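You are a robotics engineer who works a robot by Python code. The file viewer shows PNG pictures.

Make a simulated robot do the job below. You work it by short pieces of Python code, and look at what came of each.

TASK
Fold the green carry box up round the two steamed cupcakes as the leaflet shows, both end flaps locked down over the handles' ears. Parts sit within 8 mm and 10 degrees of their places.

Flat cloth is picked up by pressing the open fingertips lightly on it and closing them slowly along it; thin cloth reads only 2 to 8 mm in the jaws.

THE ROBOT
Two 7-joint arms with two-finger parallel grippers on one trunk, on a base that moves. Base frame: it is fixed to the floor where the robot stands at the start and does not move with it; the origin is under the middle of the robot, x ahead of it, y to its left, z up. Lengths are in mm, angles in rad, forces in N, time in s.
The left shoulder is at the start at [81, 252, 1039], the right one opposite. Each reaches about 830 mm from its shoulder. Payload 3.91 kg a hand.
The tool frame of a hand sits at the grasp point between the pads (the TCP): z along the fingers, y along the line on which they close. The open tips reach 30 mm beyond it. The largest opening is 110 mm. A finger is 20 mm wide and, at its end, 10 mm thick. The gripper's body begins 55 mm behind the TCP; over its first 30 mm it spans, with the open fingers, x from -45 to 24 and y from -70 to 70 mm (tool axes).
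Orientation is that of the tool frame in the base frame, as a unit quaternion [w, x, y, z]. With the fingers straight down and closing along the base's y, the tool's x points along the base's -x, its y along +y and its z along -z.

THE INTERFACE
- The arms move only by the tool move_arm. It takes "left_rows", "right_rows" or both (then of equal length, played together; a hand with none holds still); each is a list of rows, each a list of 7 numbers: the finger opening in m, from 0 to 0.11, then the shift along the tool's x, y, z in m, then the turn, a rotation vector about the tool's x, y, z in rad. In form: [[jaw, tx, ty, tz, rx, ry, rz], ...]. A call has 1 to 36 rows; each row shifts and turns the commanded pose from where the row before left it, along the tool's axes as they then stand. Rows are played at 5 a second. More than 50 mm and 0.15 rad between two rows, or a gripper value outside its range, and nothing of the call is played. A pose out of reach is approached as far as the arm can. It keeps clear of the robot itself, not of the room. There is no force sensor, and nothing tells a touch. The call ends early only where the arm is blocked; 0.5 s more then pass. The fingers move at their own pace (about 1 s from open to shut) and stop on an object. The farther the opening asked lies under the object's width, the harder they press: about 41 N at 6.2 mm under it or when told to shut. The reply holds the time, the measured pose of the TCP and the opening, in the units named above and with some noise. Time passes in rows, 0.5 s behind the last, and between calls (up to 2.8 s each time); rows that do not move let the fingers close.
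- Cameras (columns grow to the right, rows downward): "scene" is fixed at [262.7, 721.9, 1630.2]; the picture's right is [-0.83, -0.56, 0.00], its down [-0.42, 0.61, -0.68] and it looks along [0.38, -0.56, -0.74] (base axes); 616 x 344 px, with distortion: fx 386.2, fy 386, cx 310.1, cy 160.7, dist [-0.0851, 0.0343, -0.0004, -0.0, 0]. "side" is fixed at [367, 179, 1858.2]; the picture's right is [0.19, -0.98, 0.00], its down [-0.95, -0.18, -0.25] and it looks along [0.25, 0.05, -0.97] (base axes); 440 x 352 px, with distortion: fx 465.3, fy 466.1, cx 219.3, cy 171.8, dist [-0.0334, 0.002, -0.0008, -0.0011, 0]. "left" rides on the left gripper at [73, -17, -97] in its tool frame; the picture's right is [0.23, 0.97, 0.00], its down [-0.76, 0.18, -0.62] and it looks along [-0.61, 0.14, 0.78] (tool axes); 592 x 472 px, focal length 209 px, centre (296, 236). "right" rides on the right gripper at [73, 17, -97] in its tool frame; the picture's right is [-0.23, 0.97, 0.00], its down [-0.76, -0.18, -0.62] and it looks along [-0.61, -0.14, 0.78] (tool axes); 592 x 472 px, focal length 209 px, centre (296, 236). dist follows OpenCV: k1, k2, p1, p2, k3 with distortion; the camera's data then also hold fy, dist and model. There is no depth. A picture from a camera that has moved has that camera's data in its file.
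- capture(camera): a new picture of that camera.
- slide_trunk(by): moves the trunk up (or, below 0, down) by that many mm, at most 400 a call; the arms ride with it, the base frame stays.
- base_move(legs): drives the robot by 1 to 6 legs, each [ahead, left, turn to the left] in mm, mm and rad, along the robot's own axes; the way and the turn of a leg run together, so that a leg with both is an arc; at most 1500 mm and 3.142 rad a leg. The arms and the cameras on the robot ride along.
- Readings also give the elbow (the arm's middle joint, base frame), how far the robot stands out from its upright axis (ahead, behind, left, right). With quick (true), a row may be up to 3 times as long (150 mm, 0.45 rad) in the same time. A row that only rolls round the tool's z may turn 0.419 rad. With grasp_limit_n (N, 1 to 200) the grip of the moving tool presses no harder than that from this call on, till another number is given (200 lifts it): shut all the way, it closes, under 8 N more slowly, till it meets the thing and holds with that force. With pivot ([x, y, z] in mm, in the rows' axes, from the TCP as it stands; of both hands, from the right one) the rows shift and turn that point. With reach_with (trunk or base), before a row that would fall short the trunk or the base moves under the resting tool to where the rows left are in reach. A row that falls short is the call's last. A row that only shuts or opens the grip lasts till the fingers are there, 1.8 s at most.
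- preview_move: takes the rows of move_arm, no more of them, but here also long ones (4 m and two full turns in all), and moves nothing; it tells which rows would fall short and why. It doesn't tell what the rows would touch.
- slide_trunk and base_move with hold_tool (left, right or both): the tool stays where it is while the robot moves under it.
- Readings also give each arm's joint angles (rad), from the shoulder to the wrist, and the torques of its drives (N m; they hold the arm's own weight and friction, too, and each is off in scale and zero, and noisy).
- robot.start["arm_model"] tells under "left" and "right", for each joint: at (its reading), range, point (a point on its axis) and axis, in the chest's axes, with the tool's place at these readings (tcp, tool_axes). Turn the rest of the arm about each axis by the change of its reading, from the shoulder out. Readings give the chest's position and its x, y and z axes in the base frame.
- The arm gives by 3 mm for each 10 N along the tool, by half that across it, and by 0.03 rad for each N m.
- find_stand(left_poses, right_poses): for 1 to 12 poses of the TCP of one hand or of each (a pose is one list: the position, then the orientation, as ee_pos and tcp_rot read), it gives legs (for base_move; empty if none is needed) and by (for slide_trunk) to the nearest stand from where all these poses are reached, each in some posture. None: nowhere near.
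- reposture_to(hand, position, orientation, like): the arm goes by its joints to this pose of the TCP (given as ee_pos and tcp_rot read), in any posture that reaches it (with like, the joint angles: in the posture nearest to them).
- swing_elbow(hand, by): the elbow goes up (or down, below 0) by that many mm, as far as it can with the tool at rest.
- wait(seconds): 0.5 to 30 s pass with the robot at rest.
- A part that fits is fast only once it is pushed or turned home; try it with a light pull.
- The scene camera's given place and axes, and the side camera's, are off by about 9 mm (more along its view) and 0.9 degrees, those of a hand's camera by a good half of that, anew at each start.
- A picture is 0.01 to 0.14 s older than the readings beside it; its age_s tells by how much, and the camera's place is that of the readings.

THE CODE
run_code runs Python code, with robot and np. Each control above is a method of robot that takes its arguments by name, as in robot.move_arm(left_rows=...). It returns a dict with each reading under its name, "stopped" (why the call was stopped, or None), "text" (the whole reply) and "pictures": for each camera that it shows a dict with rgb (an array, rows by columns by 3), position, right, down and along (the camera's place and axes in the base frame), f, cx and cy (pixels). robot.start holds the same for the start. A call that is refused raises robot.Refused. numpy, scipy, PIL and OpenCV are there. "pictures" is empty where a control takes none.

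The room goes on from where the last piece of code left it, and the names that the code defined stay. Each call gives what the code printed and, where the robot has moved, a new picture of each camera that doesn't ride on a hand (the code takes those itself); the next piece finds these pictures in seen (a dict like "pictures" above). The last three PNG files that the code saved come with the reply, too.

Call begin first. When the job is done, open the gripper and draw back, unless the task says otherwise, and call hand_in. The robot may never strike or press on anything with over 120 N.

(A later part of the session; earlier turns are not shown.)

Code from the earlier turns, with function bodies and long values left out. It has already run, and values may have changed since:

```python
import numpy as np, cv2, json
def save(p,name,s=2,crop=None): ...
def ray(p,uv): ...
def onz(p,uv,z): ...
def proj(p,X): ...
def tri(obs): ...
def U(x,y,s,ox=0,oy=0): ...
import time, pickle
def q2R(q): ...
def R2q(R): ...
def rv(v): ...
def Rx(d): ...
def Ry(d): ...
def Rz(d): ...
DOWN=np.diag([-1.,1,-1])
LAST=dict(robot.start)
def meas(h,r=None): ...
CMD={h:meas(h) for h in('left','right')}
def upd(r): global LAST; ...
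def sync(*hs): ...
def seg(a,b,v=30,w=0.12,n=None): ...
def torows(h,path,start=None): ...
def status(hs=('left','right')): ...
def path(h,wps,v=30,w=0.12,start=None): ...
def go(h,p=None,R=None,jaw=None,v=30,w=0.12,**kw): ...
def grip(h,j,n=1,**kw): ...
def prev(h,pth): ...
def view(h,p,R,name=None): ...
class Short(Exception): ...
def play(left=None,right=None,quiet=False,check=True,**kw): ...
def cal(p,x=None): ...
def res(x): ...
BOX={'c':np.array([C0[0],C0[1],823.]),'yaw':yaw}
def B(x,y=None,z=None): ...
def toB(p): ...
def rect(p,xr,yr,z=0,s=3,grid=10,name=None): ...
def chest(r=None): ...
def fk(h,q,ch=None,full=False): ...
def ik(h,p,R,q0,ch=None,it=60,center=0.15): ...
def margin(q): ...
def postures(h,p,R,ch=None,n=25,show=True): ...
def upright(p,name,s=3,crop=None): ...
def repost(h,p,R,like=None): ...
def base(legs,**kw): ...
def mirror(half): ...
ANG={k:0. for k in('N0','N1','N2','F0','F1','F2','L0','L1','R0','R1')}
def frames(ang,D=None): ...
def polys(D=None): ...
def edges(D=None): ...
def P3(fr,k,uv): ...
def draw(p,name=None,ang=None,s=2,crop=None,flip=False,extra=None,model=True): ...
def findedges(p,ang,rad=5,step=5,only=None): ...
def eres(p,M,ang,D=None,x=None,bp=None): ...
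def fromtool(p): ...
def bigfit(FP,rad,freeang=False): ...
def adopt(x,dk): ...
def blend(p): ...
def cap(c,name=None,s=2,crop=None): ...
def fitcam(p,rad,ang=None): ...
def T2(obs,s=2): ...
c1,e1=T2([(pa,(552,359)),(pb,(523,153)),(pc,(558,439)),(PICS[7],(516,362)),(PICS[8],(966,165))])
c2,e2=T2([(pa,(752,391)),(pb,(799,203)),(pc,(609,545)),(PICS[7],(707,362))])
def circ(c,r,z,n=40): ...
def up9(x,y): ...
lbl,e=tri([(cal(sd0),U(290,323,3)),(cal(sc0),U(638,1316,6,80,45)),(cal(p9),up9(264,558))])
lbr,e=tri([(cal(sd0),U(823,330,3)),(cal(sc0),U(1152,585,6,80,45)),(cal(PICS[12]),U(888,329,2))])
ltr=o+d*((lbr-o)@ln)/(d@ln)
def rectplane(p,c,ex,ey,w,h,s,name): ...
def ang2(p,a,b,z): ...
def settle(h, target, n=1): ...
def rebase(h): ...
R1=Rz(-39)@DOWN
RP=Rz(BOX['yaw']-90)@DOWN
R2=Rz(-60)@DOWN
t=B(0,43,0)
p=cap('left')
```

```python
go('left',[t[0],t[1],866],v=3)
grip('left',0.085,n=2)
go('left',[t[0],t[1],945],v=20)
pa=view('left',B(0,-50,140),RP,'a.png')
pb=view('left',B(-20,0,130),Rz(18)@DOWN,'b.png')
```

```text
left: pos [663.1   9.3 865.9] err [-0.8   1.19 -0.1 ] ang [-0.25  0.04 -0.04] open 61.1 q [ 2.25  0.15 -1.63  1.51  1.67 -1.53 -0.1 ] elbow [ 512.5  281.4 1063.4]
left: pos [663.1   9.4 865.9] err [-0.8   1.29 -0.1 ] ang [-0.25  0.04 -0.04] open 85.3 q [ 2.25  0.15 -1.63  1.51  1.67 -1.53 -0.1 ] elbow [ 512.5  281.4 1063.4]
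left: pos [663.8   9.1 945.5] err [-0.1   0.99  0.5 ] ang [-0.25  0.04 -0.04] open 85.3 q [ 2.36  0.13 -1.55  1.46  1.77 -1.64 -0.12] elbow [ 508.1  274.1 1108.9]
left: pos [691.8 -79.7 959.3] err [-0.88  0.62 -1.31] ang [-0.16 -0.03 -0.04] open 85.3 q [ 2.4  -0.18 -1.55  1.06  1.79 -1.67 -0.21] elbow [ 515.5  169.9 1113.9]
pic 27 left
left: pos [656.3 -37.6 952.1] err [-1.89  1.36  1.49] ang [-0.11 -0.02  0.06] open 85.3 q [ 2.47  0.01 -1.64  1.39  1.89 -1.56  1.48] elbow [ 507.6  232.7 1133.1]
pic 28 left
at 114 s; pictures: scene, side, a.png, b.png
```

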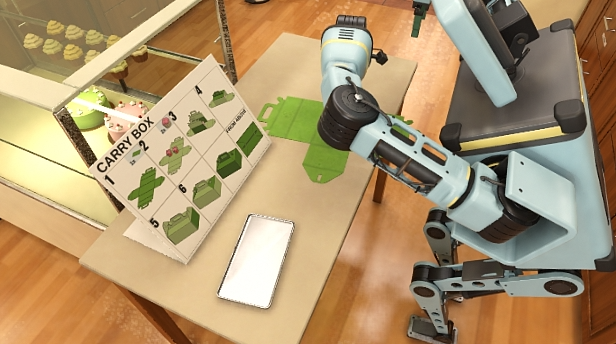

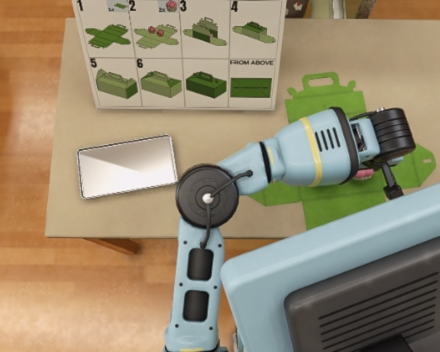

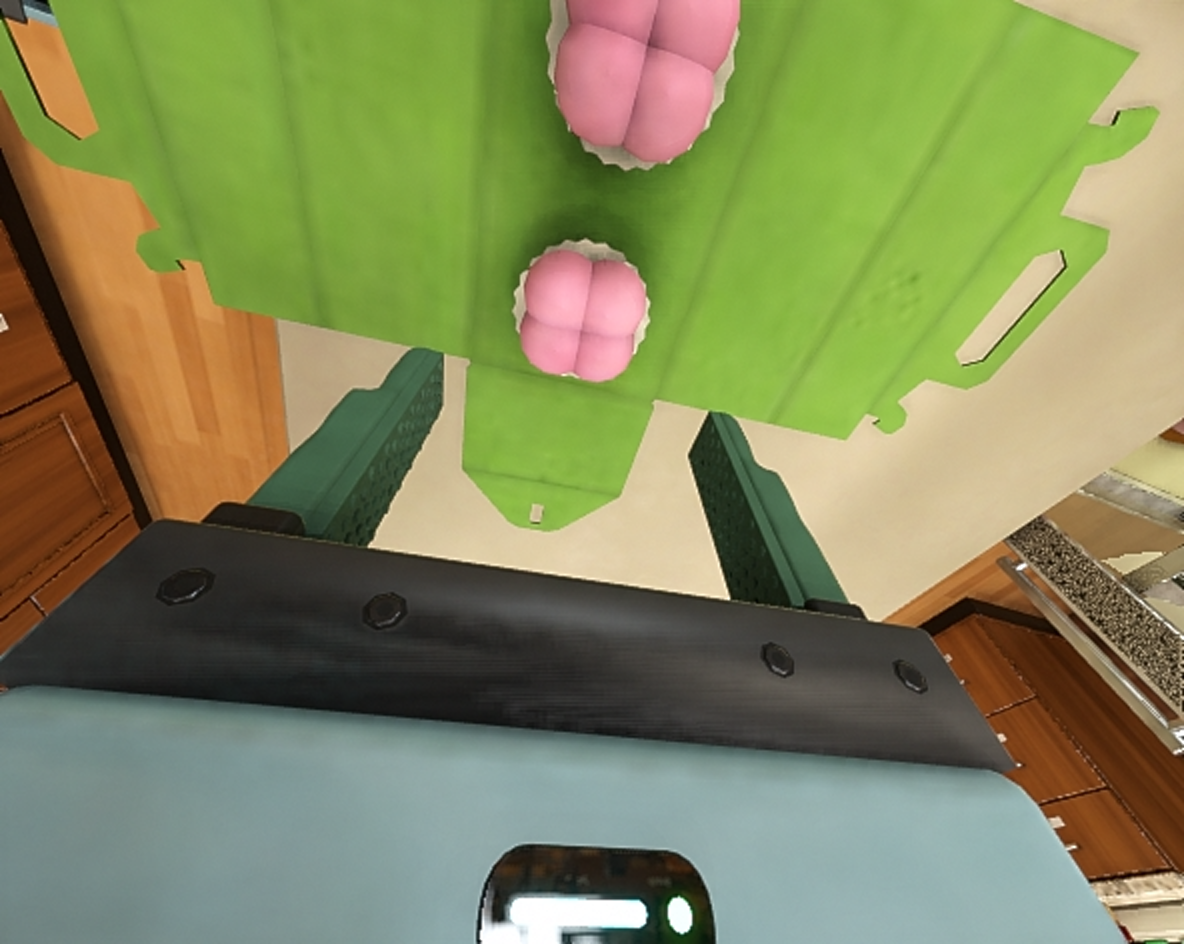

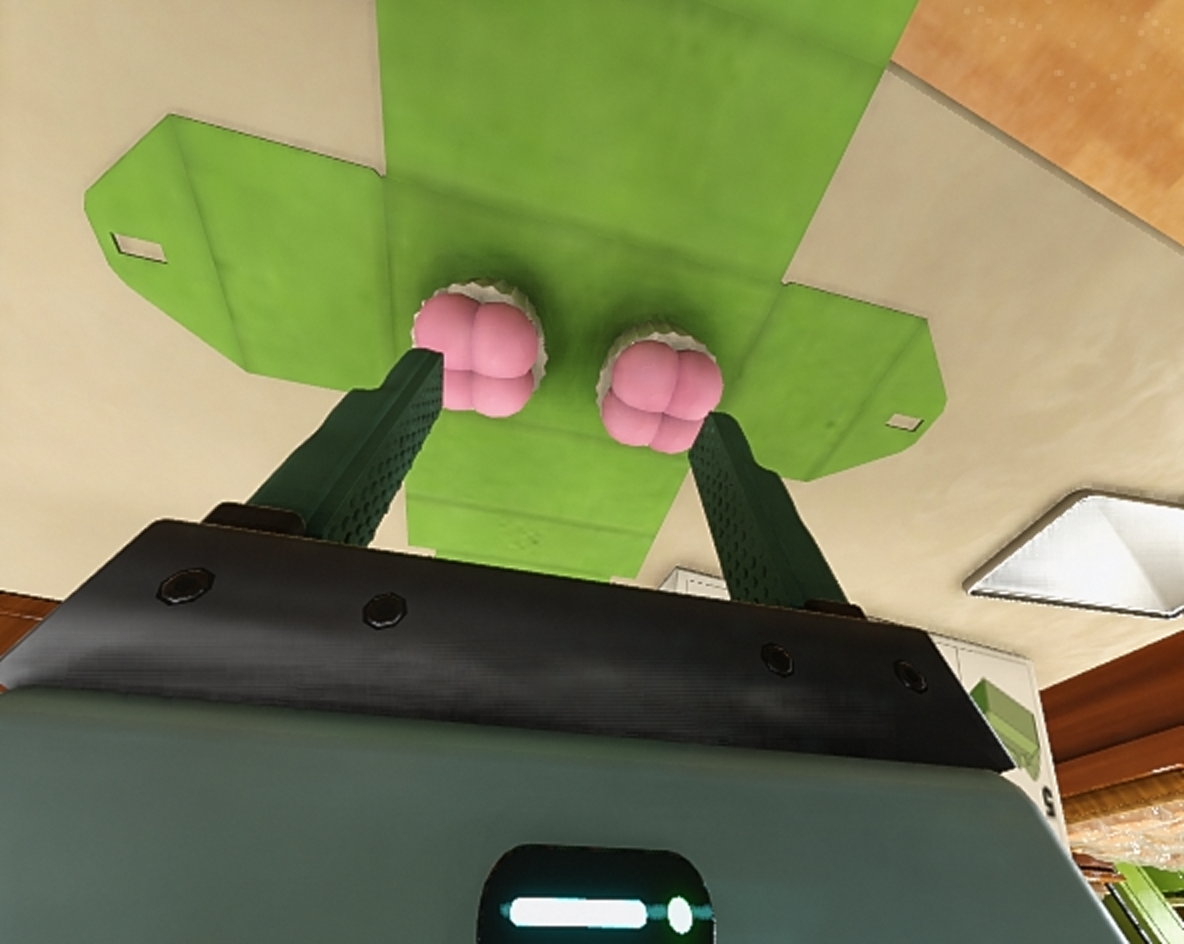

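```python
for a,b in(((647,47),(663,413)),((581,332),(474,372))):
    X,e=T2([(pa,a),(pb,b)]); print(toB(X),e)
play(left=path('left',[([600,200,980],Rz(-30)@DOWN)],v=45,w=.14),right=path('right',[([620,-330,980],Rz(12)@DOWN)],v=45))
def trunk(by,**kw):
    r=upd(robot.slide_trunk(by=by,**kw)); sync(); print(r['trunk travel left (down, up)'],r['chest position'],r['chest axes'],r['stands out']); status(); return r
r=trunk(100)
for h in('left','right'): print(fk(h,LAST[h+'_joint angles'],full=True)[2][1])
```

```text
[ 0.93 46.26 50.05] [0.7, 0.7]
[  0.14 -42.79  51.37] [1.1, 1.1]
left: pos [603.  200.6 980.9] err [3.  0.6 0.9] ang [ 0.14  0.08 -0.13] open 85.3 q [ 2.44  0.7  -1.52  1.86  1.84 -1.73  0.45] elbow [ 409.4  432.4 1113.1]
right: pos [ 619.7 -331.4  980.3] err [-0.3 -1.4  0.3] ang [0.11 0.01 0.17] open 109.8 q [ 2.58  1.29 -1.6   2.16 -1.26  1.81 -2.25] elbow [ 461.  -583.4 1087.7]
[-396.0, 119.0] [208.3, -58.7, 1143.1] [[0.8726, 0.1798, -0.4542], [-0.2018, 0.9794, 0.0], [0.4449, 0.0916, 0.8909]] [538.0, 292.0, 499.0, 629.0]
left: pos [ 600.6  201.9 1077.9] err [0. 0. 0.] ang [0. 0. 0.] open 85.3 q [ 2.    0.62 -1.1   1.8   1.64 -2.01  0.46] elbow [ 422.4  415.2 1136.3]
right: pos [ 619.  -331.1 1079. ] err [0. 0. 0.] ang [0. 0. 0.] open 109.8 q [ 1.91  1.2  -0.96  2.11 -1.35  2.01 -2.21] elbow [ 478.2 -567.4 1133.2]
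[ 174.9   191.7  1134.02]
[ 276.61 -301.91 1134.02]
at 118 s; pictures: scene, side
```

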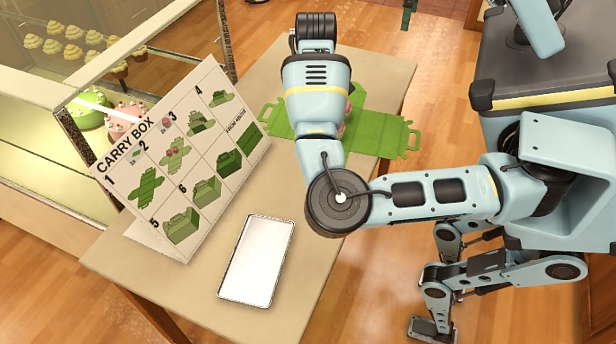

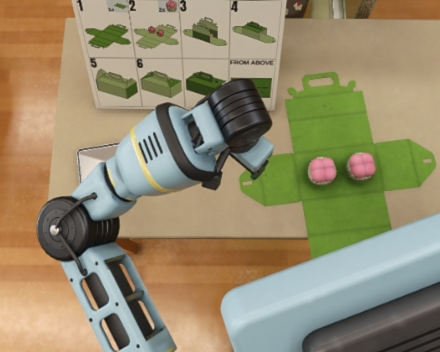

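```python
def chest_at(bx,by,hd,lv):
    p=B(bx,by,0); H=Rz(BOX['yaw']+hd); fw=62-13*lv/95; z=1050.6+92.5*lv/95; pit=33.6-6.6*lv/95
    return np.array([p[0],p[1],0])+H@np.array([fw,0,z]),H@Ry(pit)
def A_(**k): a=dict(ANG); a.update(k); return a
def WB(Rb): return Rz(BOX['yaw'])@Rb
def handle_pose(ang,s,u,side,phi,flip=False,off=0):
    # side=-1: hand on the right (-by), +1: on the left; phi=0 fingers along the hinge, 90 straight onto the handle's top
    o,uu,v,n=frames(ang)[s+'2']; by=np.array([0,1.,0]); ph=np.radians(phi)
    z=-np.sign(side)*by*np.cos(ph)-uu*np.sin(ph); x=uu*np.cos(ph)-np.sign(side)*by*np.sin(ph)
    if flip: x=-x
    return B(o+uu*u+by*side+n*off),WB(np.stack([x,np.cross(z,x),z],1))
def track(h,poses,ch,q0):
    q=np.array(q0,float); ms=[];worst=0;Q=[]
    for i,(p,R) in enumerate(poses):
        q,e=ik(h,p,R,q,ch,it=30 if i==0 else 14); ms.append(margin(q)); worst=max(worst,e); Q.append(q)
    return min(ms),worst,np.array(Q)
def toolR(yaw,tilt=0,roll=0): return Rz(BOX['yaw']+yaw)@Ry(-tilt)@Rx(roll)@DOWN
near=[A_(N0=a) for a in(0,25,50,75,100)]+[A_(N0=95,N1=a,N2=-a) for a in(30,60,95)]
t0=time.time()
for st in[(-560,0,0,95),(-600,0,0,95),(-560,80,0,95)]:
    ch=chest_at(*st)
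    for phi in(15,40):
        poses=[handle_pose(a,'N',48,-38,phi) for a in near]
        for q0 in postures('right',*poses[0],ch,n=8,show=False):
            m,w,Q=track('right',poses,ch,q0); print(st,phi,'m %.2f err %.1f'%(m,w),Q[0],Q[4],Q[-1],toB(fk('right',Q[0],ch,True)[2][3]))
    print('left',[round(margin(q),2) for q in postures('left',B(0,125,27),toolR(-90,25),ch,n=8,show=False)])
print(time.time()-t0)
```

```text
(-560, 0, 0, 95) 15 m 0.20 err 0.0 [ 1.23  0.89 -1.79  2.08 -2.14 -0.42 -1.9 ] [ 1.94  0.7  -1.68  1.61 -0.28  0.68 -1.34] [ 1.77  0.61 -1.58  1.4  -0.36  0.76 -1.5 ] [-337.95 -491.97  140.27]
(-560, 0, 0, 95) 15 m 0.20 err 0.0 [ 0.09  0.15 -0.2   2.08  1.57 -1.06  0.13] [ 1.14  0.19 -0.29  1.61  1.57 -1.48  2.43] [ 1.15  0.22 -0.39  1.4   1.64 -1.37  2.13] [-587.43 -296.61   -4.06]
(-560, 0, 0, 95) 40 m 0.00 err 5.4 [ 0.16  0.57 -0.72  2.19 -2.21 -0.   -2.32] [ 1.35  0.21 -0.45  1.57 -1.73  1.72 -0.56] [ 1.39  0.33 -0.69  1.43 -1.63  1.44 -0.77] [-561.99 -415.99   30.51]
(-560, 0, 0, 95) 40 m 0.00 err 5.6 [-0.12  0.12 -0.31  2.19  1.45 -0.56  0.05] [ 1.32  0.14 -0.37  1.57  1.34 -1.8   2.57] [ 1.35  0.28 -0.6   1.43  1.43 -1.52  2.36] [-652.81 -282.16   21.4 ]
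(-560, 0, 0, 95) 40 m 0.00 err 5.8 [ 0.63  0.81 -1.3   2.19 -1.47 -0.47 -2.85] [ 2.61  0.33 -2.51  1.57  0.28  0.76 -1.57] [ 2.24  0.47 -2.12  1.43 -0.33  0.71 -1.3 ] [-444.75 -472.95   67.45]
(-560, 0, 0, 95) 40 m 0.00 err 5.4 [ 0.09  0.5  -0.64  2.19 -1.57  0.09 -3.  ] [ 1.35  0.2  -0.45  1.57 -1.73  1.72 -0.56] [ 1.39  0.33 -0.69  1.43 -1.63  1.45 -0.77] [-582.41 -397.22   25.99]
left [0.68, 0.57, 0.56, 0.1]
(-600, 0, 0, 95) 15 m 0.14 err 0.0 [ 1.36  0.84 -1.85  1.99 -2.15 -0.46 -1.78] [ 2.37  0.42 -2.42  1.41 -2.48 -0.89  1.17] [ 2.16  0.36 -2.35  1.17 -2.57 -0.94  1.1 ] [-350.24 -481.75  154.01]
(-600, 0, 0, 95) 15 m 0.31 err 0.0 [ 0.22  0.15 -0.2   1.99  1.58 -1.07  0.16] [ 1.24  0.17 -0.32  1.41  1.61 -1.47  2.34] [ 1.27  0.19 -0.41  1.17  1.67 -1.38  2.03] [-587.57 -294.95  -13.48]
(-600, 0, 0, 95) 15 m 0.02 err 0.0 [ 0.22  0.18 -0.23  1.99 -1.54  1.03 -2.98] [ 1.26  0.21 -0.37  1.41 -1.49  1.43 -0.81] [ 1.29  0.22 -0.47  1.17 -1.42  1.35 -1.12] [-585.08 -305.14  -12.39]
(-600, 0, 0, 95) 40 m 0.09 err 0.0 [ 0.27  0.55 -0.71  2.13 -2.13  0.04 -2.32] [ 1.44  0.17 -0.45  1.36 -1.75  1.72 -0.68] [ 1.48  0.26 -0.69  1.2  -1.63  1.46 -0.9 ] [-570.35 -409.57   21.09]
(-600, 0, 0, 95) 40 m 0.09 err 0.0 [ 0.02  0.12 -0.31  2.13  1.4  -0.55  0.17] [ 1.41  0.1  -0.35  1.36  1.31 -1.79  2.45] [ 1.44  0.21 -0.59  1.2   1.42 -1.53  2.24] [-653.1  -283.55    3.11]
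(-600, 0, 0, 95) 40 m 0.02 err 0.0 [ 1.01  0.81 -1.61  2.13 -1.38 -0.64 -2.73] [ 2.51  0.31 -2.45  1.36  0.19  0.87 -1.5 ] [ 2.16  0.4  -2.04  1.2  -0.36  0.85 -1.32] [-405.9 -473.    97.5]
left [0.71, 0.57, 0.57, 0.07]
(-560, 80, 0, 95) 15 m 0.08 err 0.0 [ 1.39  1.08 -1.98  2.07 -2.36 -0.61 -1.65] [ 2.44  0.67 -2.46  1.61 -2.63 -0.9   1.17] [ 2.23  0.6  -2.39  1.39 -2.65 -0.95  1.04] [-355.4  -452.02  193.99]
(-560, 80, 0, 95) 15 m 0.21 err 0.0 [ 0.06  0.21  0.02  2.07  1.74 -1.22  0.09] [ 1.15  0.45 -0.35  1.61  1.84 -1.43  2.35] [ 1.16  0.43 -0.43  1.39  1.85 -1.38  2.06] [-596.   -242.26    3.33]
(-560, 80, 0, 95) 15 m 0.00 err 499.3 [ 1.25  1.1  -1.81  2.08  0.65  0.56  1.6 ] [ 2.71  0.45 -2.57  1.8   1.12  1.07  3.  ] [ 2.49  0.4  -2.57  1.57  1.1   1.08  3.  ] [-374.24 -455.41  182.3 ]
(-560, 80, 0, 95) 40 m 0.00 err 29.1 [ 0.29  0.96 -0.89  2.22 -2.08 -0.32 -2.21] [ 1.37  0.45 -0.49  1.59 -1.51  1.67 -0.63] [ 1.39  0.52 -0.71  1.45 -1.47  1.45 -0.87] [-511.24 -432.21  104.55]
(-560, 80, 0, 95) 40 m 0.00 err 28.2 [-0.17  0.12 -0.03  2.22  1.65 -0.77 -0.  ] [ 1.34  0.4  -0.42  1.59  1.58 -1.73  2.51] [ 1.37  0.49 -0.65  1.45  1.63 -1.49  2.27] [-666.89 -211.91   30.76]
left [0.62, 0.55, 0.54, 0.27]
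8.850910425186157
at 118 s; pictures: none, as the robot has not moved
```

```python
def base_to(bx,by,hd=0,**kw):
    x,y,h=LAST['robot x, y, heading']; t=B(bx,by,0); d=Rz(-np.degrees(h))@np.array([t[0]-x,t[1]-y,0]); dh=np.radians(BOX['yaw']+hd)-h
    legs=[[float(d[0]),float(d[1]),0.]]+([[0.,0.,float(dh)]] if abs(dh)>0.02 else [])
    return base(legs,**kw)
r=base_to(-600,0)
p0,R0=handle_pose(ANG,'N',48,-38,15)
pre=p0-R0[:,2]*110+[0,0,200]
print(pre,toB(pre)); postures('right',pre,R0)
```

```text
[107.5, -213.4, 0.315] [538.0, 292.0, 498.0, 629.0]
left: pos [ 512.   101.3 1079.6] err [0. 0. 0.] ang [0. 0. 0.] open 85.3 q [ 2.    0.62 -1.1   1.79  1.65 -2.01  0.46] elbow [ 311.   293.9 1137.1]
right: pos [ 591.6 -424.7 1078.9] err [0. 0. 0.] ang [0. 0. 0.] open 109.8 q [ 1.92  1.2  -0.96  2.11 -1.35  2.01 -2.21] elbow [ 478.4 -679.1 1134.6]
[ 467.48 -252.7  1020.61] [-267.48 -144.25  200.  ]
[ 0.34  0.28  0.23  2.51 -1.43  1.3  -2.28] margin 0.00 elbow [ 265.7  -531.75  814.63]
[ 1.8   1.47 -1.82  2.51  0.47  0.33  2.22] margin 0.00 elbow [ 405.95 -728.61 1111.69]
[ 1.12  1.46 -1.12  2.51  0.24  0.3   2.45] margin 0.00 elbow [ 396.06 -731.56 1091.87]
[ 0.34  0.27  0.23  2.51  1.71 -1.31  0.86] margin 0.00 elbow [ 265.68 -529.79  814.04]
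[-0.31  2.02  0.13  2.51 -2.   -0.65 -1.56] margin 0.00 elbow [ 459.77 -679.87 1217.02]
[ 1.75  1.47 -1.77  2.51 -2.69 -0.33 -0.9 ] margin 0.00 elbow [ 405.29 -728.84 1110.18]
[-0.4   1.87  0.28  2.51  0.98  0.51  1.73] margin 0.00 elbow [ 440.72 -704.05 1180.38]
[ 0.32  1.2  -0.19  2.51  2.4  -0.4   0.26] margin 0.00 elbow [ 353.04 -724.36 1004.14]
[ 0.26  0.81  0.03  2.51 -1.21  0.75 -2.45] margin 0.00 elbow [ 305.   -670.05  903.5 ]
at 120 s; pictures: scene, side
```

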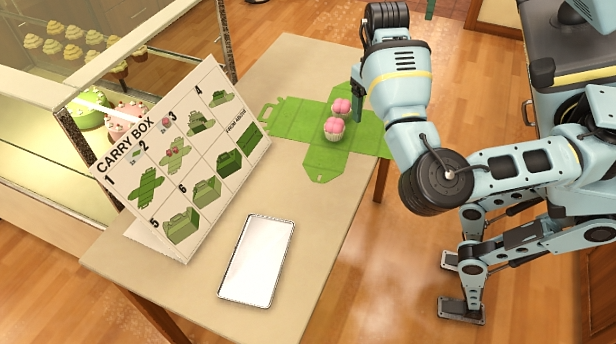

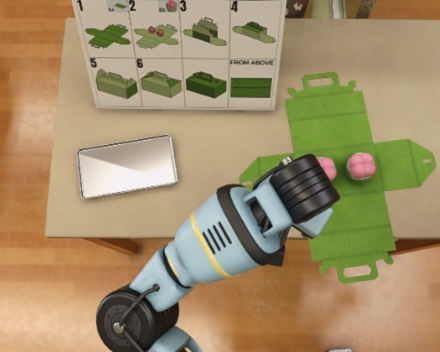

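```python
from scipy.spatial import cKDTree
ZT=819.3
def boxpts(x,y,z,d=5):
    g=[np.linspace(a,b,max(2,int(np.ceil(abs(b-a)/d))+1)) for a,b in(x,y,z)]
    G=np.stack(np.meshgrid(*g,indexing='ij'),-1); m=np.ones(G.shape[:3],bool); m[1:-1,1:-1,1:-1]=False
    return G[m]
def gpts(h,jaw):
    j=jaw*500; F=[]
    for s in(1,-1):
        F+=[boxpts((-10,10),(s*j,s*(j+10)),(2,30),3),boxpts((-10,10),(s*j,s*(j+16)),(-55,2),4)]
    cy=-17 if h=='left' else 17
    body=[boxpts((-45,24),(-72,72),(-115,-55),7),boxpts((-45,45),(-45,45),(-150,-115),10),boxpts((-55,55),(-55,55),(-245,-150),12)]
    cam=[boxpts((57,95),(cy-18,cy+18),(-125,-85),7),boxpts((24,75),(cy-7,cy+7),(-135,-115),7)]
    return np.vstack(F),np.vstack(body+cam)
def wpts(h,pose,jaw):
    return [pose[0]+g@pose[1].T for g in gpts(h,jaw)]
TE=np.array([608.,-481.]); TD=Rz(10.2)
def d_table(X):
    Y=(X-[TE[0],TE[1],ZT])@TD; lo=np.array([0,0,-110.]); hi=np.array([552,1085,0.])
    q=np.maximum(lo-Y,Y-hi); return float((np.linalg.norm(np.maximum(q,0),axis=1)+np.minimum(q.max(1),0)).min())
LEAF=np.array([lbl+(lbr-lbl)*a+(ltr-lbr)*b for a in np.linspace(0,1,60) for b in np.linspace(0,1,45)]+[lbr+np.array([187*b,34*b,-3]) for b in np.linspace(0,1,30)]); LT=cKDTree(LEAF)
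def inpoly(pg,G):
    c=np.array(pg,np.float32); return np.array([cv2.pointPolygonTest(c,(float(a),float(b)),False)>=0 for a,b in G])
PP={}
for k,pp in polys().items():
    pg=np.array(pp[0]); G=np.stack(np.meshgrid(np.arange(0,90,3.),np.arange(-96,97,3.)),-1).reshape(-1,2); m=inpoly(pp[0],G)
    if len(pp)>1: m&=~inpoly(pp[1],G)
    PP[k]=np.vstack([G[m]]+[np.linspace(g[i],g[(i+1)%len(g)],int(np.linalg.norm(np.subtract(g[i],g[(i+1)%len(g)]))/2)+2) for g in pp for i in range(len(g))])
def cakepts(): return np.vstack([circ(B(0,y,0),r,BOX['c'][2]+z) for y in(43,-43) for r,z in((25,0),(28,15),(32,33),(30,45),(22,55),(10,57))])
def clear(h,pose,jaw,ang=None,other=None,show=True):
    F,Bd=wpts(h,pose,jaw); A=np.vstack([F,Bd]); out={'tabF':d_table(F),'tabB':d_table(Bd),'leaf':LT.query(A)[0].min(),'cake':cKDTree(cakepts()).query(A)[0].min()}
    if ang is not None:
        fr=frames(ang); tF,tB=cKDTree(F),cKDTree(Bd)
        for k in PP:
            X=B(P3(fr,k,PP[k])); a=tF.query(X)[0].min(); b=tB.query(X)[0].min()
            if a<20: out['F'+':'+k]=a
            if b<25: out['B'+':'+k]=b
    if other is not None:
        O=np.vstack(wpts('left' if h=='right' else 'right',other[0],other[1])); out['hand']=cKDTree(O).query(A)[0].min()
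    if show: print({k:round(float(v)) for k,v in out.items()})
    return out
def back(pose,d,up=0): return (pose[0]-pose[1][:,2]*d+np.array([0,0,up]),pose[1])
pre=back(handle_pose(A_(N0=70),'N',48,-38,15),110,50)
print(toB(pre[0])); postures('right',*pre)
for a in(60,45,30,15,0): clear('right',back(handle_pose(A_(N0=a),'N',48,-38,15),110),0.05,ANG)
hold=(B(0,125,27),toolR(-90,25))
for a in near: clear('right',handle_pose(a,'N',48,-38,15),0.002,a,(hold,0))
```

```text
[-128.   -144.25  249.19]
[ 1.03  0.52 -0.13  2.    1.78 -1.4   2.17] margin 0.51 elbow [ 469.54 -533.02  903.49]
[ 1.06  0.65 -0.24  2.01 -1.27  1.25 -1.01] margin 0.51 elbow [ 474.5  -567.7   926.88]
[ 1.37  1.02 -0.78  2.01 -0.89  0.86 -1.25] margin 0.51 elbow [ 488.01 -643.43 1030.43]
[ 2.12  1.14 -1.72  2.01 -0.3   0.63 -1.74] margin 0.51 elbow [ 495.05 -660.04 1142.57]
[-0.55  2.1   0.83  2.01  0.2   0.62 -2.18] margin 0.46 elbow [ 496.44 -643.59 1214.73]
[-0.26  2.38  0.35  2.   -2.36 -0.79  0.48] margin 0.18 elbow [ 494.02 -587.87 1300.92]
[ 2.69  0.98 -2.45  2.   -2.79 -0.64  0.83] margin 0.07 elbow [ 496.4  -633.99 1236.21]
[-1.05  2.    1.46  2.    2.81 -0.64  1.43] margin 0.05 elbow [ 494.98 -660.24 1138.52]
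{'tabF': 153, 'tabB': 127, 'leaf': 417, 'cake': 179}
{'tabF': 126, 'tabB': 98, 'leaf': 442, 'cake': 194}
{'tabF': 102, 'tabB': 77, 'leaf': 461, 'cake': 207}
{'tabF': 88, 'tabB': 65, 'leaf': 474, 'cake': 220}
{'tabF': 84, 'tabB': 60, 'leaf': 481, 'cake': 229}
{'tabF': 70, 'tabB': 46, 'leaf': 410, 'cake': 186, 'B:N1': 21, 'F:N2': 1, 'B:N2': 19, 'hand': 209}
{'tabF': 86, 'tabB': 57, 'leaf': 399, 'cake': 168, 'B:N1': 21, 'F:N2': 1, 'B:N2': 19, 'hand': 177}
{'tabF': 123, 'tabB': 87, 'leaf': 371, 'cake': 144, 'B:N1': 21, 'F:N2': 1, 'B:N2': 19, 'hand': 150}
{'tabF': 159, 'tabB': 132, 'leaf': 328, 'cake': 120, 'B:N1': 21, 'F:N2': 1, 'B:N2': 19, 'hand': 137}
{'tabF': 163, 'tabB': 141, 'leaf': 270, 'cake': 97, 'B:N1': 21, 'F:N2': 1, 'B:N2': 19, 'hand': 136}
{'tabF': 156, 'tabB': 139, 'leaf': 258, 'cake': 95, 'B:N1': 21, 'F:N2': 1, 'B:N2': 19, 'hand': 133}
{'tabF': 135, 'tabB': 117, 'leaf': 236, 'cake': 77, 'B:N1': 21, 'F:N2': 1, 'B:N2': 19, 'hand': 125}
{'tabF': 102, 'tabB': 85, 'leaf': 221, 'cake': 48, 'B:N0': 17, 'B:N1': 16, 'F:N2': 1, 'B:N2': 19, 'hand': 116}
at 120 s; pictures: none, as the robot has not moved
```

```python
play(left=path('left',[(B(0,170,120),toolR(-90,25),0.0)],v=40,w=.14),grasp_limit_n=20)
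repost('right',*pre,like=[1.03,0.52,-0.13,2.0,1.78,-1.4,2.17])
```

```text
left: pos [624.1 129.6 940.1] err [-0.51  0.72 -0.51] ang [ 0.03 -0.   -0.02] open 40.3 q [ 1.74  0.6  -1.15  1.37  1.61 -1.48 -0.87] elbow [ 305.5  289.5 1060.9]
right: pos [ 599.2 -209.7 1070.5] err [-0.91 -0.15  0.7 ] ang [-0.21 -0.01 -0.11] open 109.8 q [ 1.44  1.06 -0.89  2.    2.31 -0.81  1.84] elbow [ 489.9 -649.1 1046.8]
at 129 s; pictures: scene, side
```

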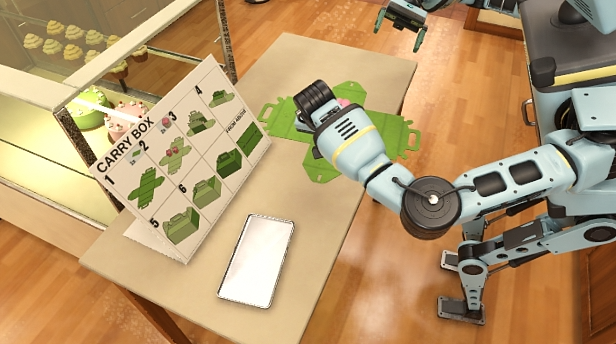

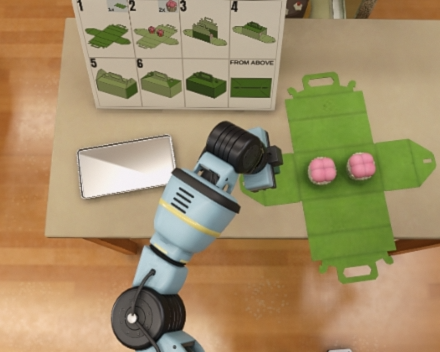

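```python
def npose(a0,a1=0,a2=0,**k): return handle_pose(A_(N0=a0,N1=a1,N2=a2),'N',48,-38,15,**k)
wps=[back(npose(a),110)+(0.04,) for a in(60,45,30,15,0)]
pth=path('right',wps,v=45,w=.14); print(len(pth)); prev('right',pth)
full=path('right',wps+[npose(0)]+[npose(a) for a in(25,50,75,100)]+[npose(95,a,-a) for a in(30,60,95)],v=80,w=.4); print(len(full)); prev('right',full)
```

```text
10
every row is in reach
18
every row is in reach
at 129 s; pictures: scene, side
```

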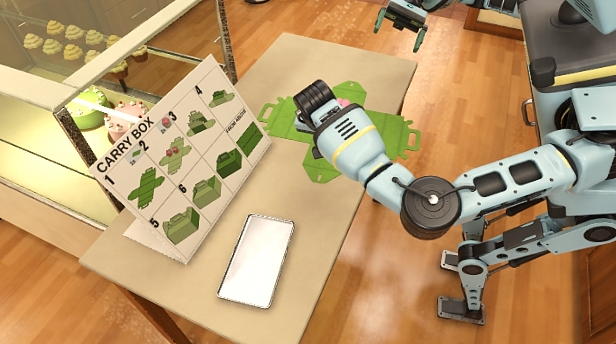

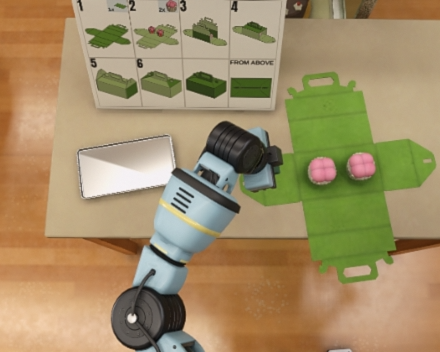

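```python
def armclear(h,q=None):
    q=LAST[h+'_joint angles'] if q is None else q
    P,T,pts,_=fk(h,q,None,True); X=np.vstack([np.linspace(pts[1],pts[3],20),np.linspace(pts[3],pts[5],20)])
    print(h,'arm axis to table %.0f, leaflet %.0f'%(d_table(X),LT.query(X)[0].min()),'elbow',toB(pts[3]),'wrist',toB(pts[5]))
play(right=path('right',wps[:3],v=30)); armclear('right')
play(right=path('right',wps[3:],v=20)); armclear('right')
p=cap('right'); draw(p,'a.png'); save(p,'b.png',4,(100,50,400,300))
```

```text
right: pos [ 494.2 -243.9  928.3] err [-0.28  0.02  1.7 ] ang [ 0.03  0.24 -0.2 ] open 40.2 q [ 0.57  1.17 -0.6   2.29  2.37 -0.45  0.61] elbow [ 378.7 -709.4  993.5]
right arm axis to table 159, leaflet 649 elbow [-494.08 -548.5   171.46] wrist [-282.81 -327.12  131.33]
right: pos [ 465.8 -251.9  821.4] err [-1.68  0.8   0.79] ang [-0.    0.16 -0.1 ] open 40.2 q [ 0.18  0.81 -0.38  2.04  2.35 -0.72 -0.26] elbow [ 279.7 -667.   896.3]
right arm axis to table 123, leaflet 662 elbow [-573.45 -482.91   77.25] wrist [-318.4  -326.86    0.74]
pic 29 right
at 132 s; pictures: scene, side, a.png, b.png
```

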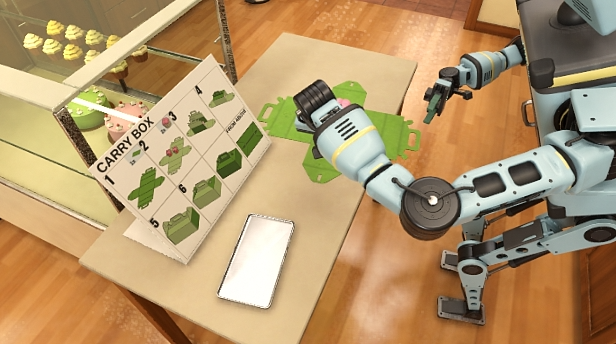

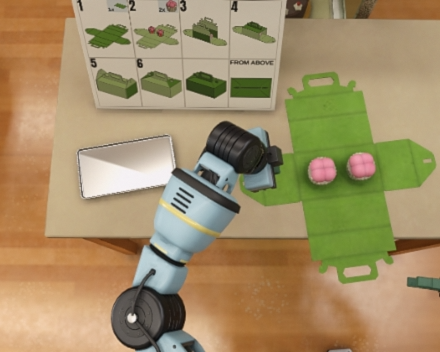

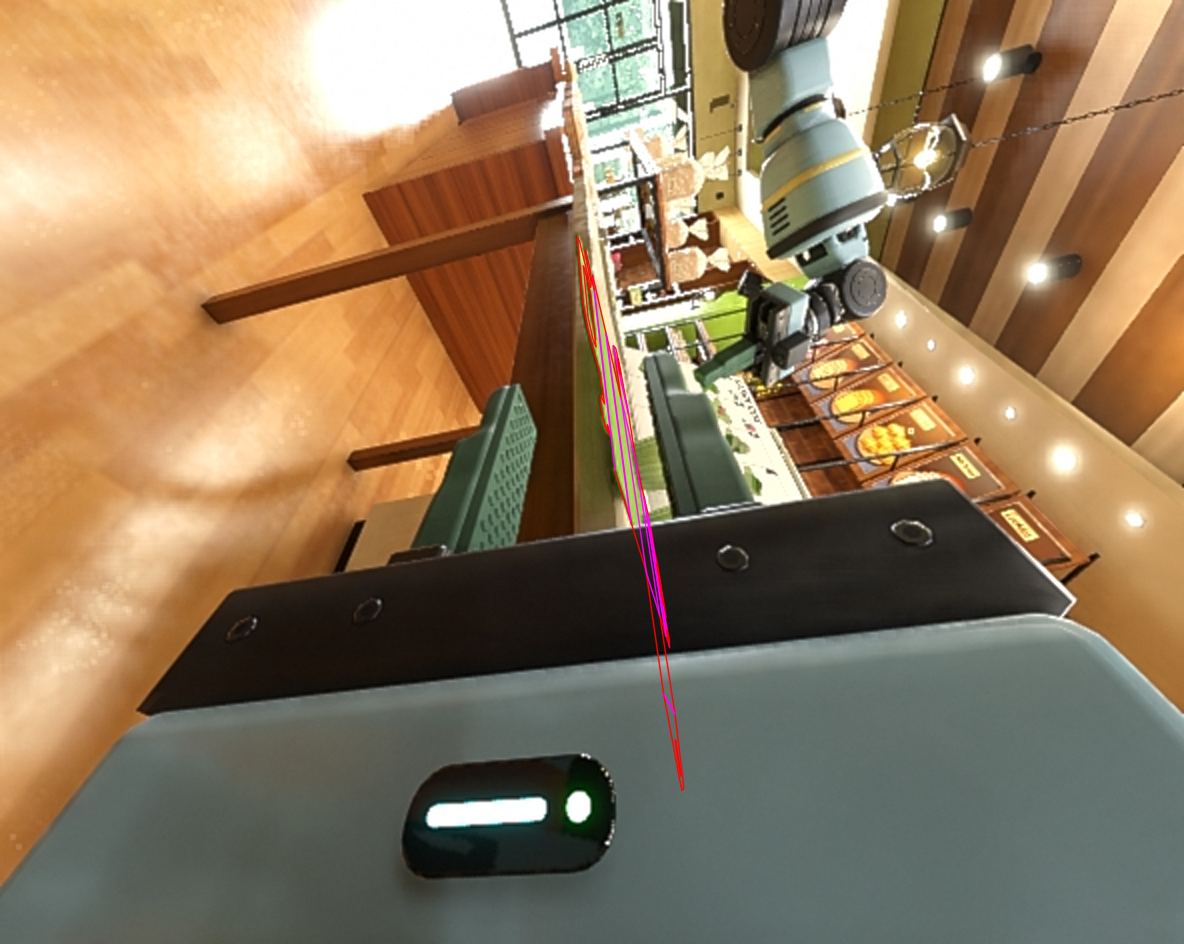

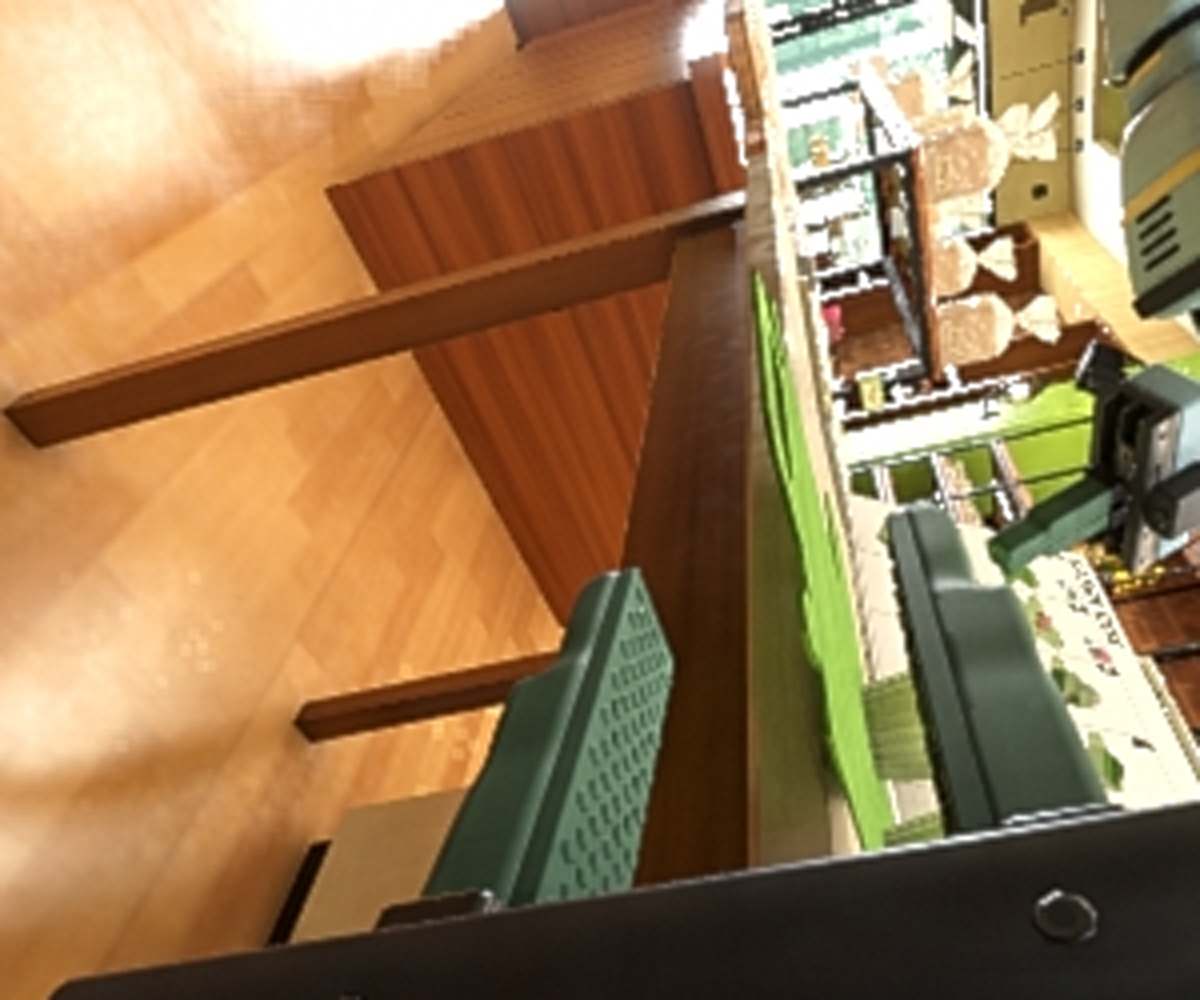

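```python
go('right',*npose(0),v=12)
def tipz(h,pose=None,jaw=None):
    p,R=pose or meas(h); j=(LAST[h+'_opening'] if jaw is None else jaw)/2
    return min((p+R@np.array([a,b,30]))[2] for a in(-10,10) for b in(-j,j))
def probe(h,d,n,step=1.0):
    for i in range(n):
        play(**{h:[(CMD[h][0]+np.array(d)*step,CMD[h][1])]},quiet=True,check=False)
        print('cmd tip %.1f meas tip %.1f'%(tipz(h,CMD[h]),tipz(h)),'err',meas(h)[0]-CMD[h][0],'tq',np.array(LAST[h+'_joint torques']))
go('left',B(0,130,42),toolR(-90,25),v=15); rebase('left')
go('left',B(0,130,36),v=2)
probe('left',[0,0,-1],8)
```

```text
right: pos [ 462.5 -143.1  821.4] err [ 0.82 -0.25  0.79] ang [ 0.07  0.49 -0.1 ] open 40.2 q [ 0.46  0.63 -0.69  2.    2.06 -0.51 -0.03] elbow [ 322.7 -601.5  851.3]
left: pos [637.6  91.9 862.3] err [ 0.61  1.05 -0.31] ang [-0.03 -0.13 -0.16] open 0.0 q [ 1.64  0.51 -1.19  1.31  1.52 -1.36 -0.88] elbow [ 318.4  265.2 1027.6]
left: pos [637.   90.5 857.2] err [ 0.01 -0.35  0.59] ang [-0.03 -0.09 -0.01] open 0.0 q [ 1.63  0.51 -1.19  1.31  1.51 -1.35 -0.88] elbow [ 320.3  264.1 1019.8]
cmd tip 824.2 meas tip 824.3 err [-0.59 -0.85  0.09] tq [18.92  0.53  7.32  2.37  0.31  0.25 -0.05]
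cmd tip 823.2 meas tip 822.4 err [-1.19 -0.15 -0.81] tq [18.55  0.36  7.07  2.39  0.3   0.38 -0.06]
cmd tip 822.2 meas tip 823.8 err [ 0.81 -1.65  1.59] tq [19.04  0.65  7.32  2.84  0.22  0.2   0.  ]
cmd tip 821.2 meas tip 822.2 err [-1.09 -0.25  0.99] tq [18.64  0.89  6.9   2.45  0.24  0.25 -0.05]
cmd tip 820.2 meas tip 822.2 err [-1.09 -0.25  1.99] tq [17.62  0.67  6.46  1.77  0.09  0.34 -0.08]
cmd tip 819.2 meas tip 822.1 err [-1.19 -0.15  2.89] tq [16.37  1.92  6.03  1.7   0.1  -0.16 -0.05]
cmd tip 818.2 meas tip 822.0 err [-1.19 -0.05  3.79] tq [15.14  2.22  5.38  1.36 -0.16 -0.17 -0.07]
cmd tip 817.2 meas tip 822.0 err [-1.29 -0.05  4.79] tq [14.37  1.77  4.79  0.69 -0.31 -0.18 -0.07]
at 141 s; pictures: scene, side
```

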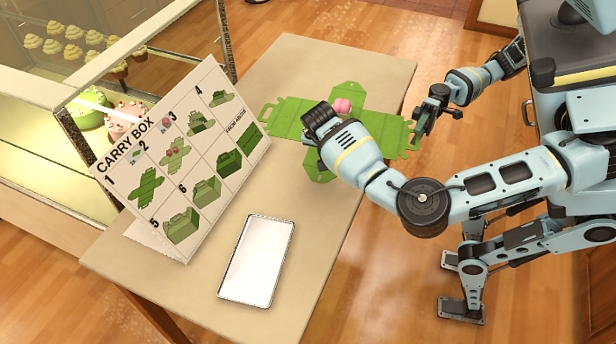

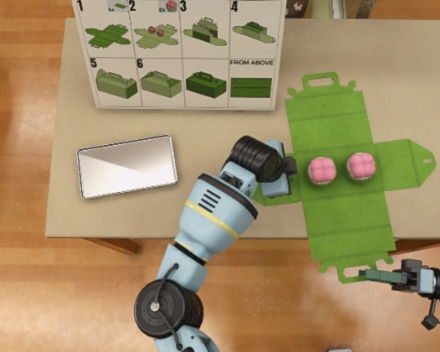

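```python
grip('right',0.012,grasp_limit_n=20)
grip('right',0.0,n=2,grasp_limit_n=20)
p=cap('right'); draw(p,'a.png')
play(right=path('right',[npose(a) for a in np.arange(3,46,3)],v=12))
print(LAST['right_joint torques'])
p=cap('right'); draw(p,'b.png',A_(N0=45))
p=cap('scene'); draw(p,'c.png',A_(N0=45),s=5,crop=(240,40,460,200))
```

```text
right: pos [ 462.1 -143.5  821.6] err [ 0.42 -0.65  0.99] ang [ 0.16  0.09 -0.19] open 12.4 q [ 0.47  0.64 -0.71  2.    2.09 -0.5  -0.05] elbow [ 325.  -603.1  854.3]
right: pos [ 462.4 -143.4  821. ] err [ 0.72 -0.55  0.39] ang [ 0.16  0.09 -0.19] open 1.7 q [ 0.47  0.64 -0.7   1.99  2.09 -0.5  -0.06] elbow [ 327.2 -602.9  856.8]
pic 30 right
right: pos [ 511.9 -126.3  950.5] err [-0.89 -0.07  0.13] ang [-0.12 -0.33 -0.04] open 1.7 q [ 1.42  0.94 -1.36  2.19  1.92 -0.22  1.49] elbow [ 499.7 -617.7 1008.4]
[13.22, 3.09, 7.84, 4.75, 0.01, 0.91, -0.16]
pic 31 right
pic 32 scene
at 147 s; pictures: scene, side, a.png, b.png, c.png
```

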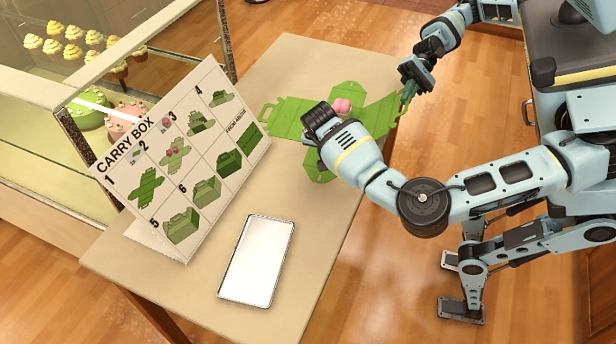

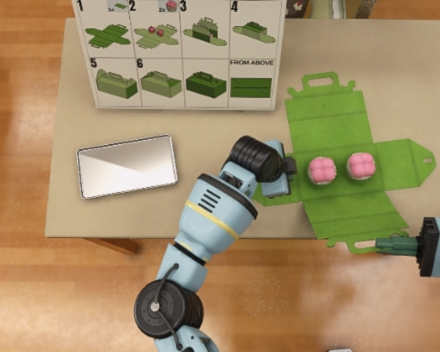

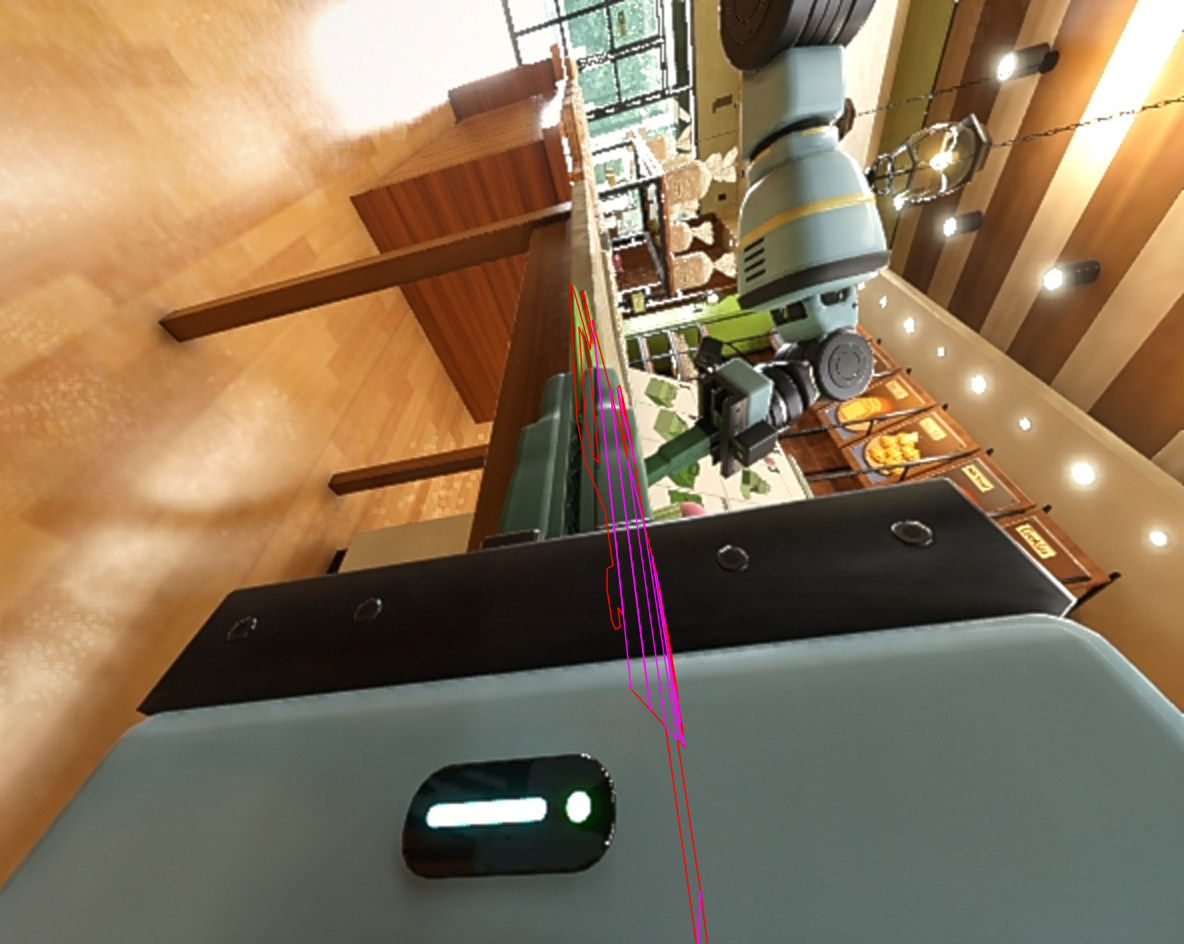

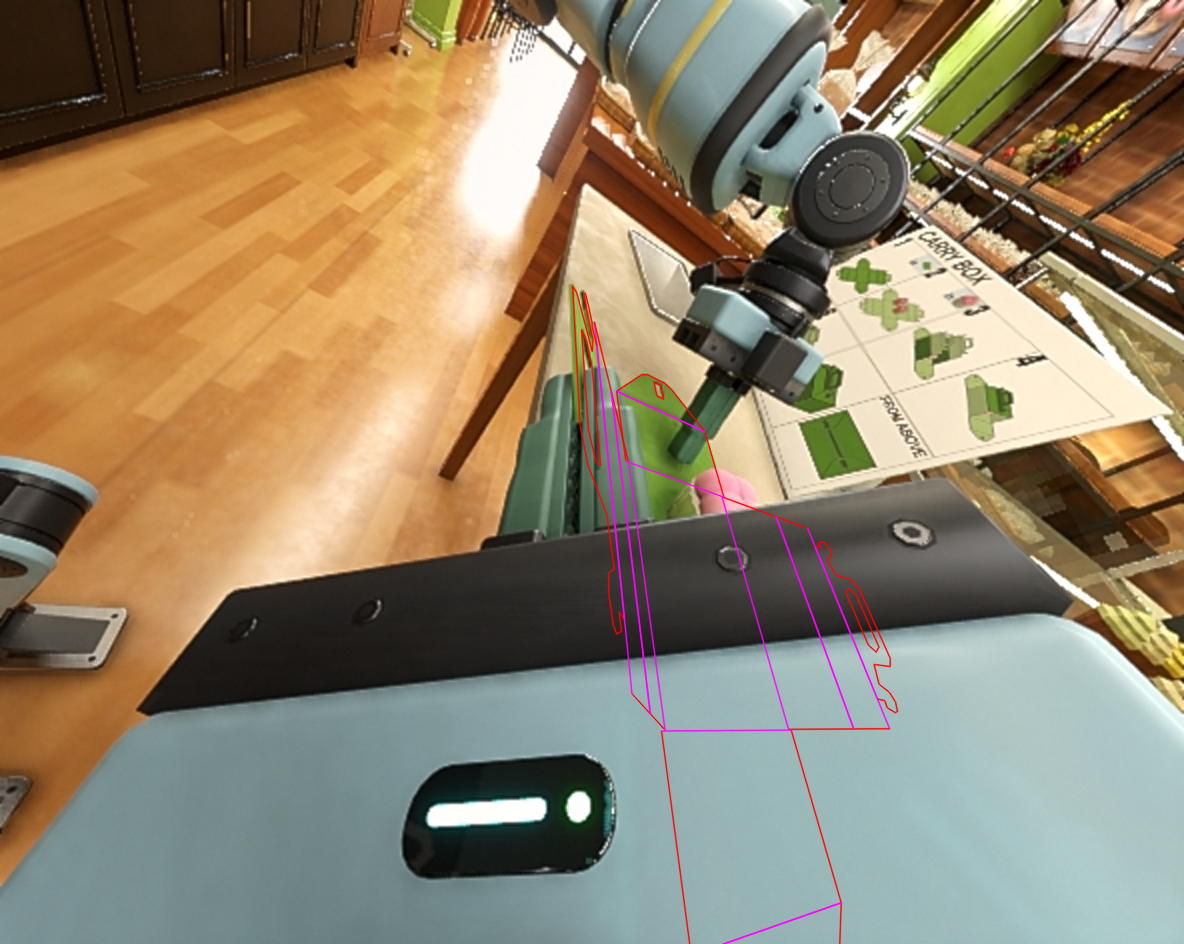

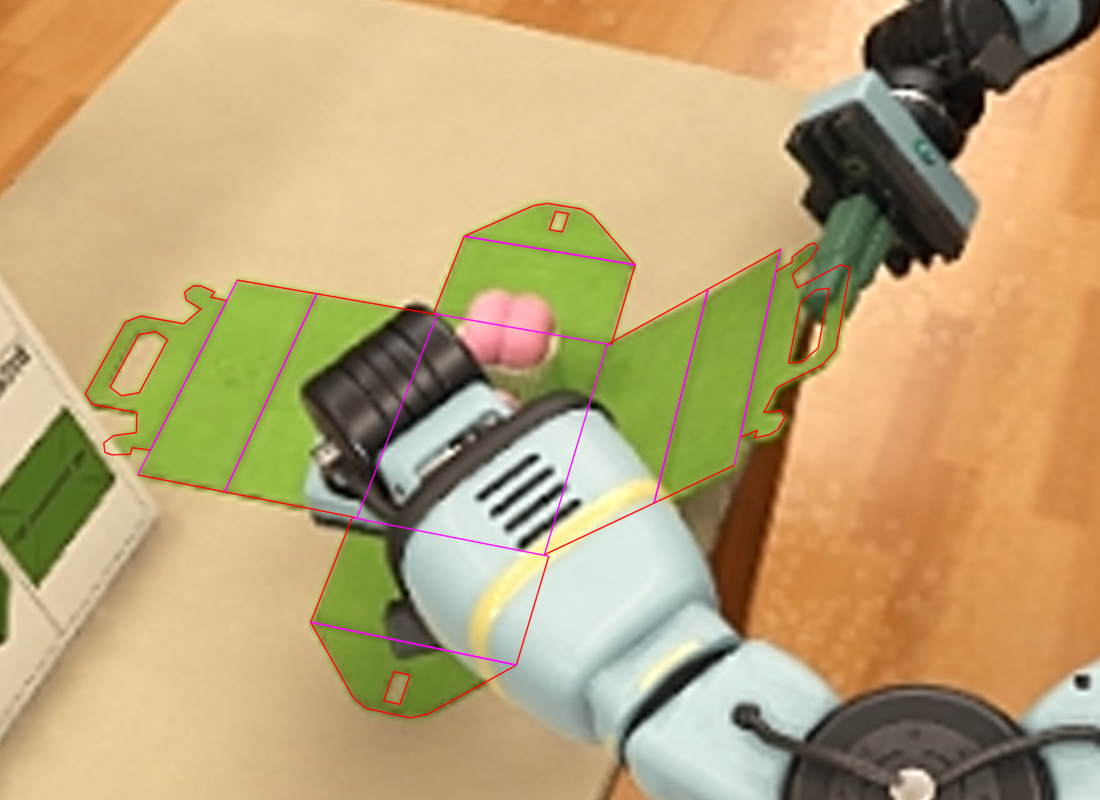

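```python
play(right=path('right',[npose(a) for a in np.arange(48,96.1,3)],v=12))
p=cap('right'); draw(p,'a.png',A_(N0=96))
grip('right',0.03); grip('right',0.06); grip('right',0.10); upd(robot.wait(seconds=1))
p=cap('right'); draw(p,'b.png',A_(N0=96))
p=cap('scene'); draw(p,'c.png',A_(N0=96),s=5,crop=(240,20,460,200))
```

```text
right: pos [ 653.8  -79.6 1004.4] err [-0.63  0.55  1.29] ang [0.08 0.16 0.11] open 1.7 q [ 1.67  0.63 -1.26  1.5   2.43 -0.85  2.01] elbow [ 557.6 -517.  1041.5]
pic 33 right
right: pos [ 654.   -79.1 1003.2] err [-0.43  1.05  0.09] ang [0.1  0.07 0.24] open 29.7 q [ 1.67  0.63 -1.26  1.49  2.43 -0.85  2.  ] elbow [ 557.1 -515.9 1040. ]
right: pos [ 654.4  -78.9 1003.4] err [-0.03  1.25  0.29] ang [ 0.05 -0.    0.2 ] open 59.6 q [ 1.67  0.63 -1.25  1.49  2.43 -0.85  2.  ] elbow [ 557.8 -515.9 1043. ]
right: pos [ 654.4  -78.9 1003.1] err [-0.03  1.25 -0.01] ang [ 0.12 -0.06  0.14] open 100.0 q [ 1.67  0.63 -1.25  1.49  2.43 -0.85  2.  ] elbow [ 557.8 -515.9 1043. ]
pic 34 right
pic 35 scene
at 155 s; pictures: scene, side, a.png, b.png, c.png
```

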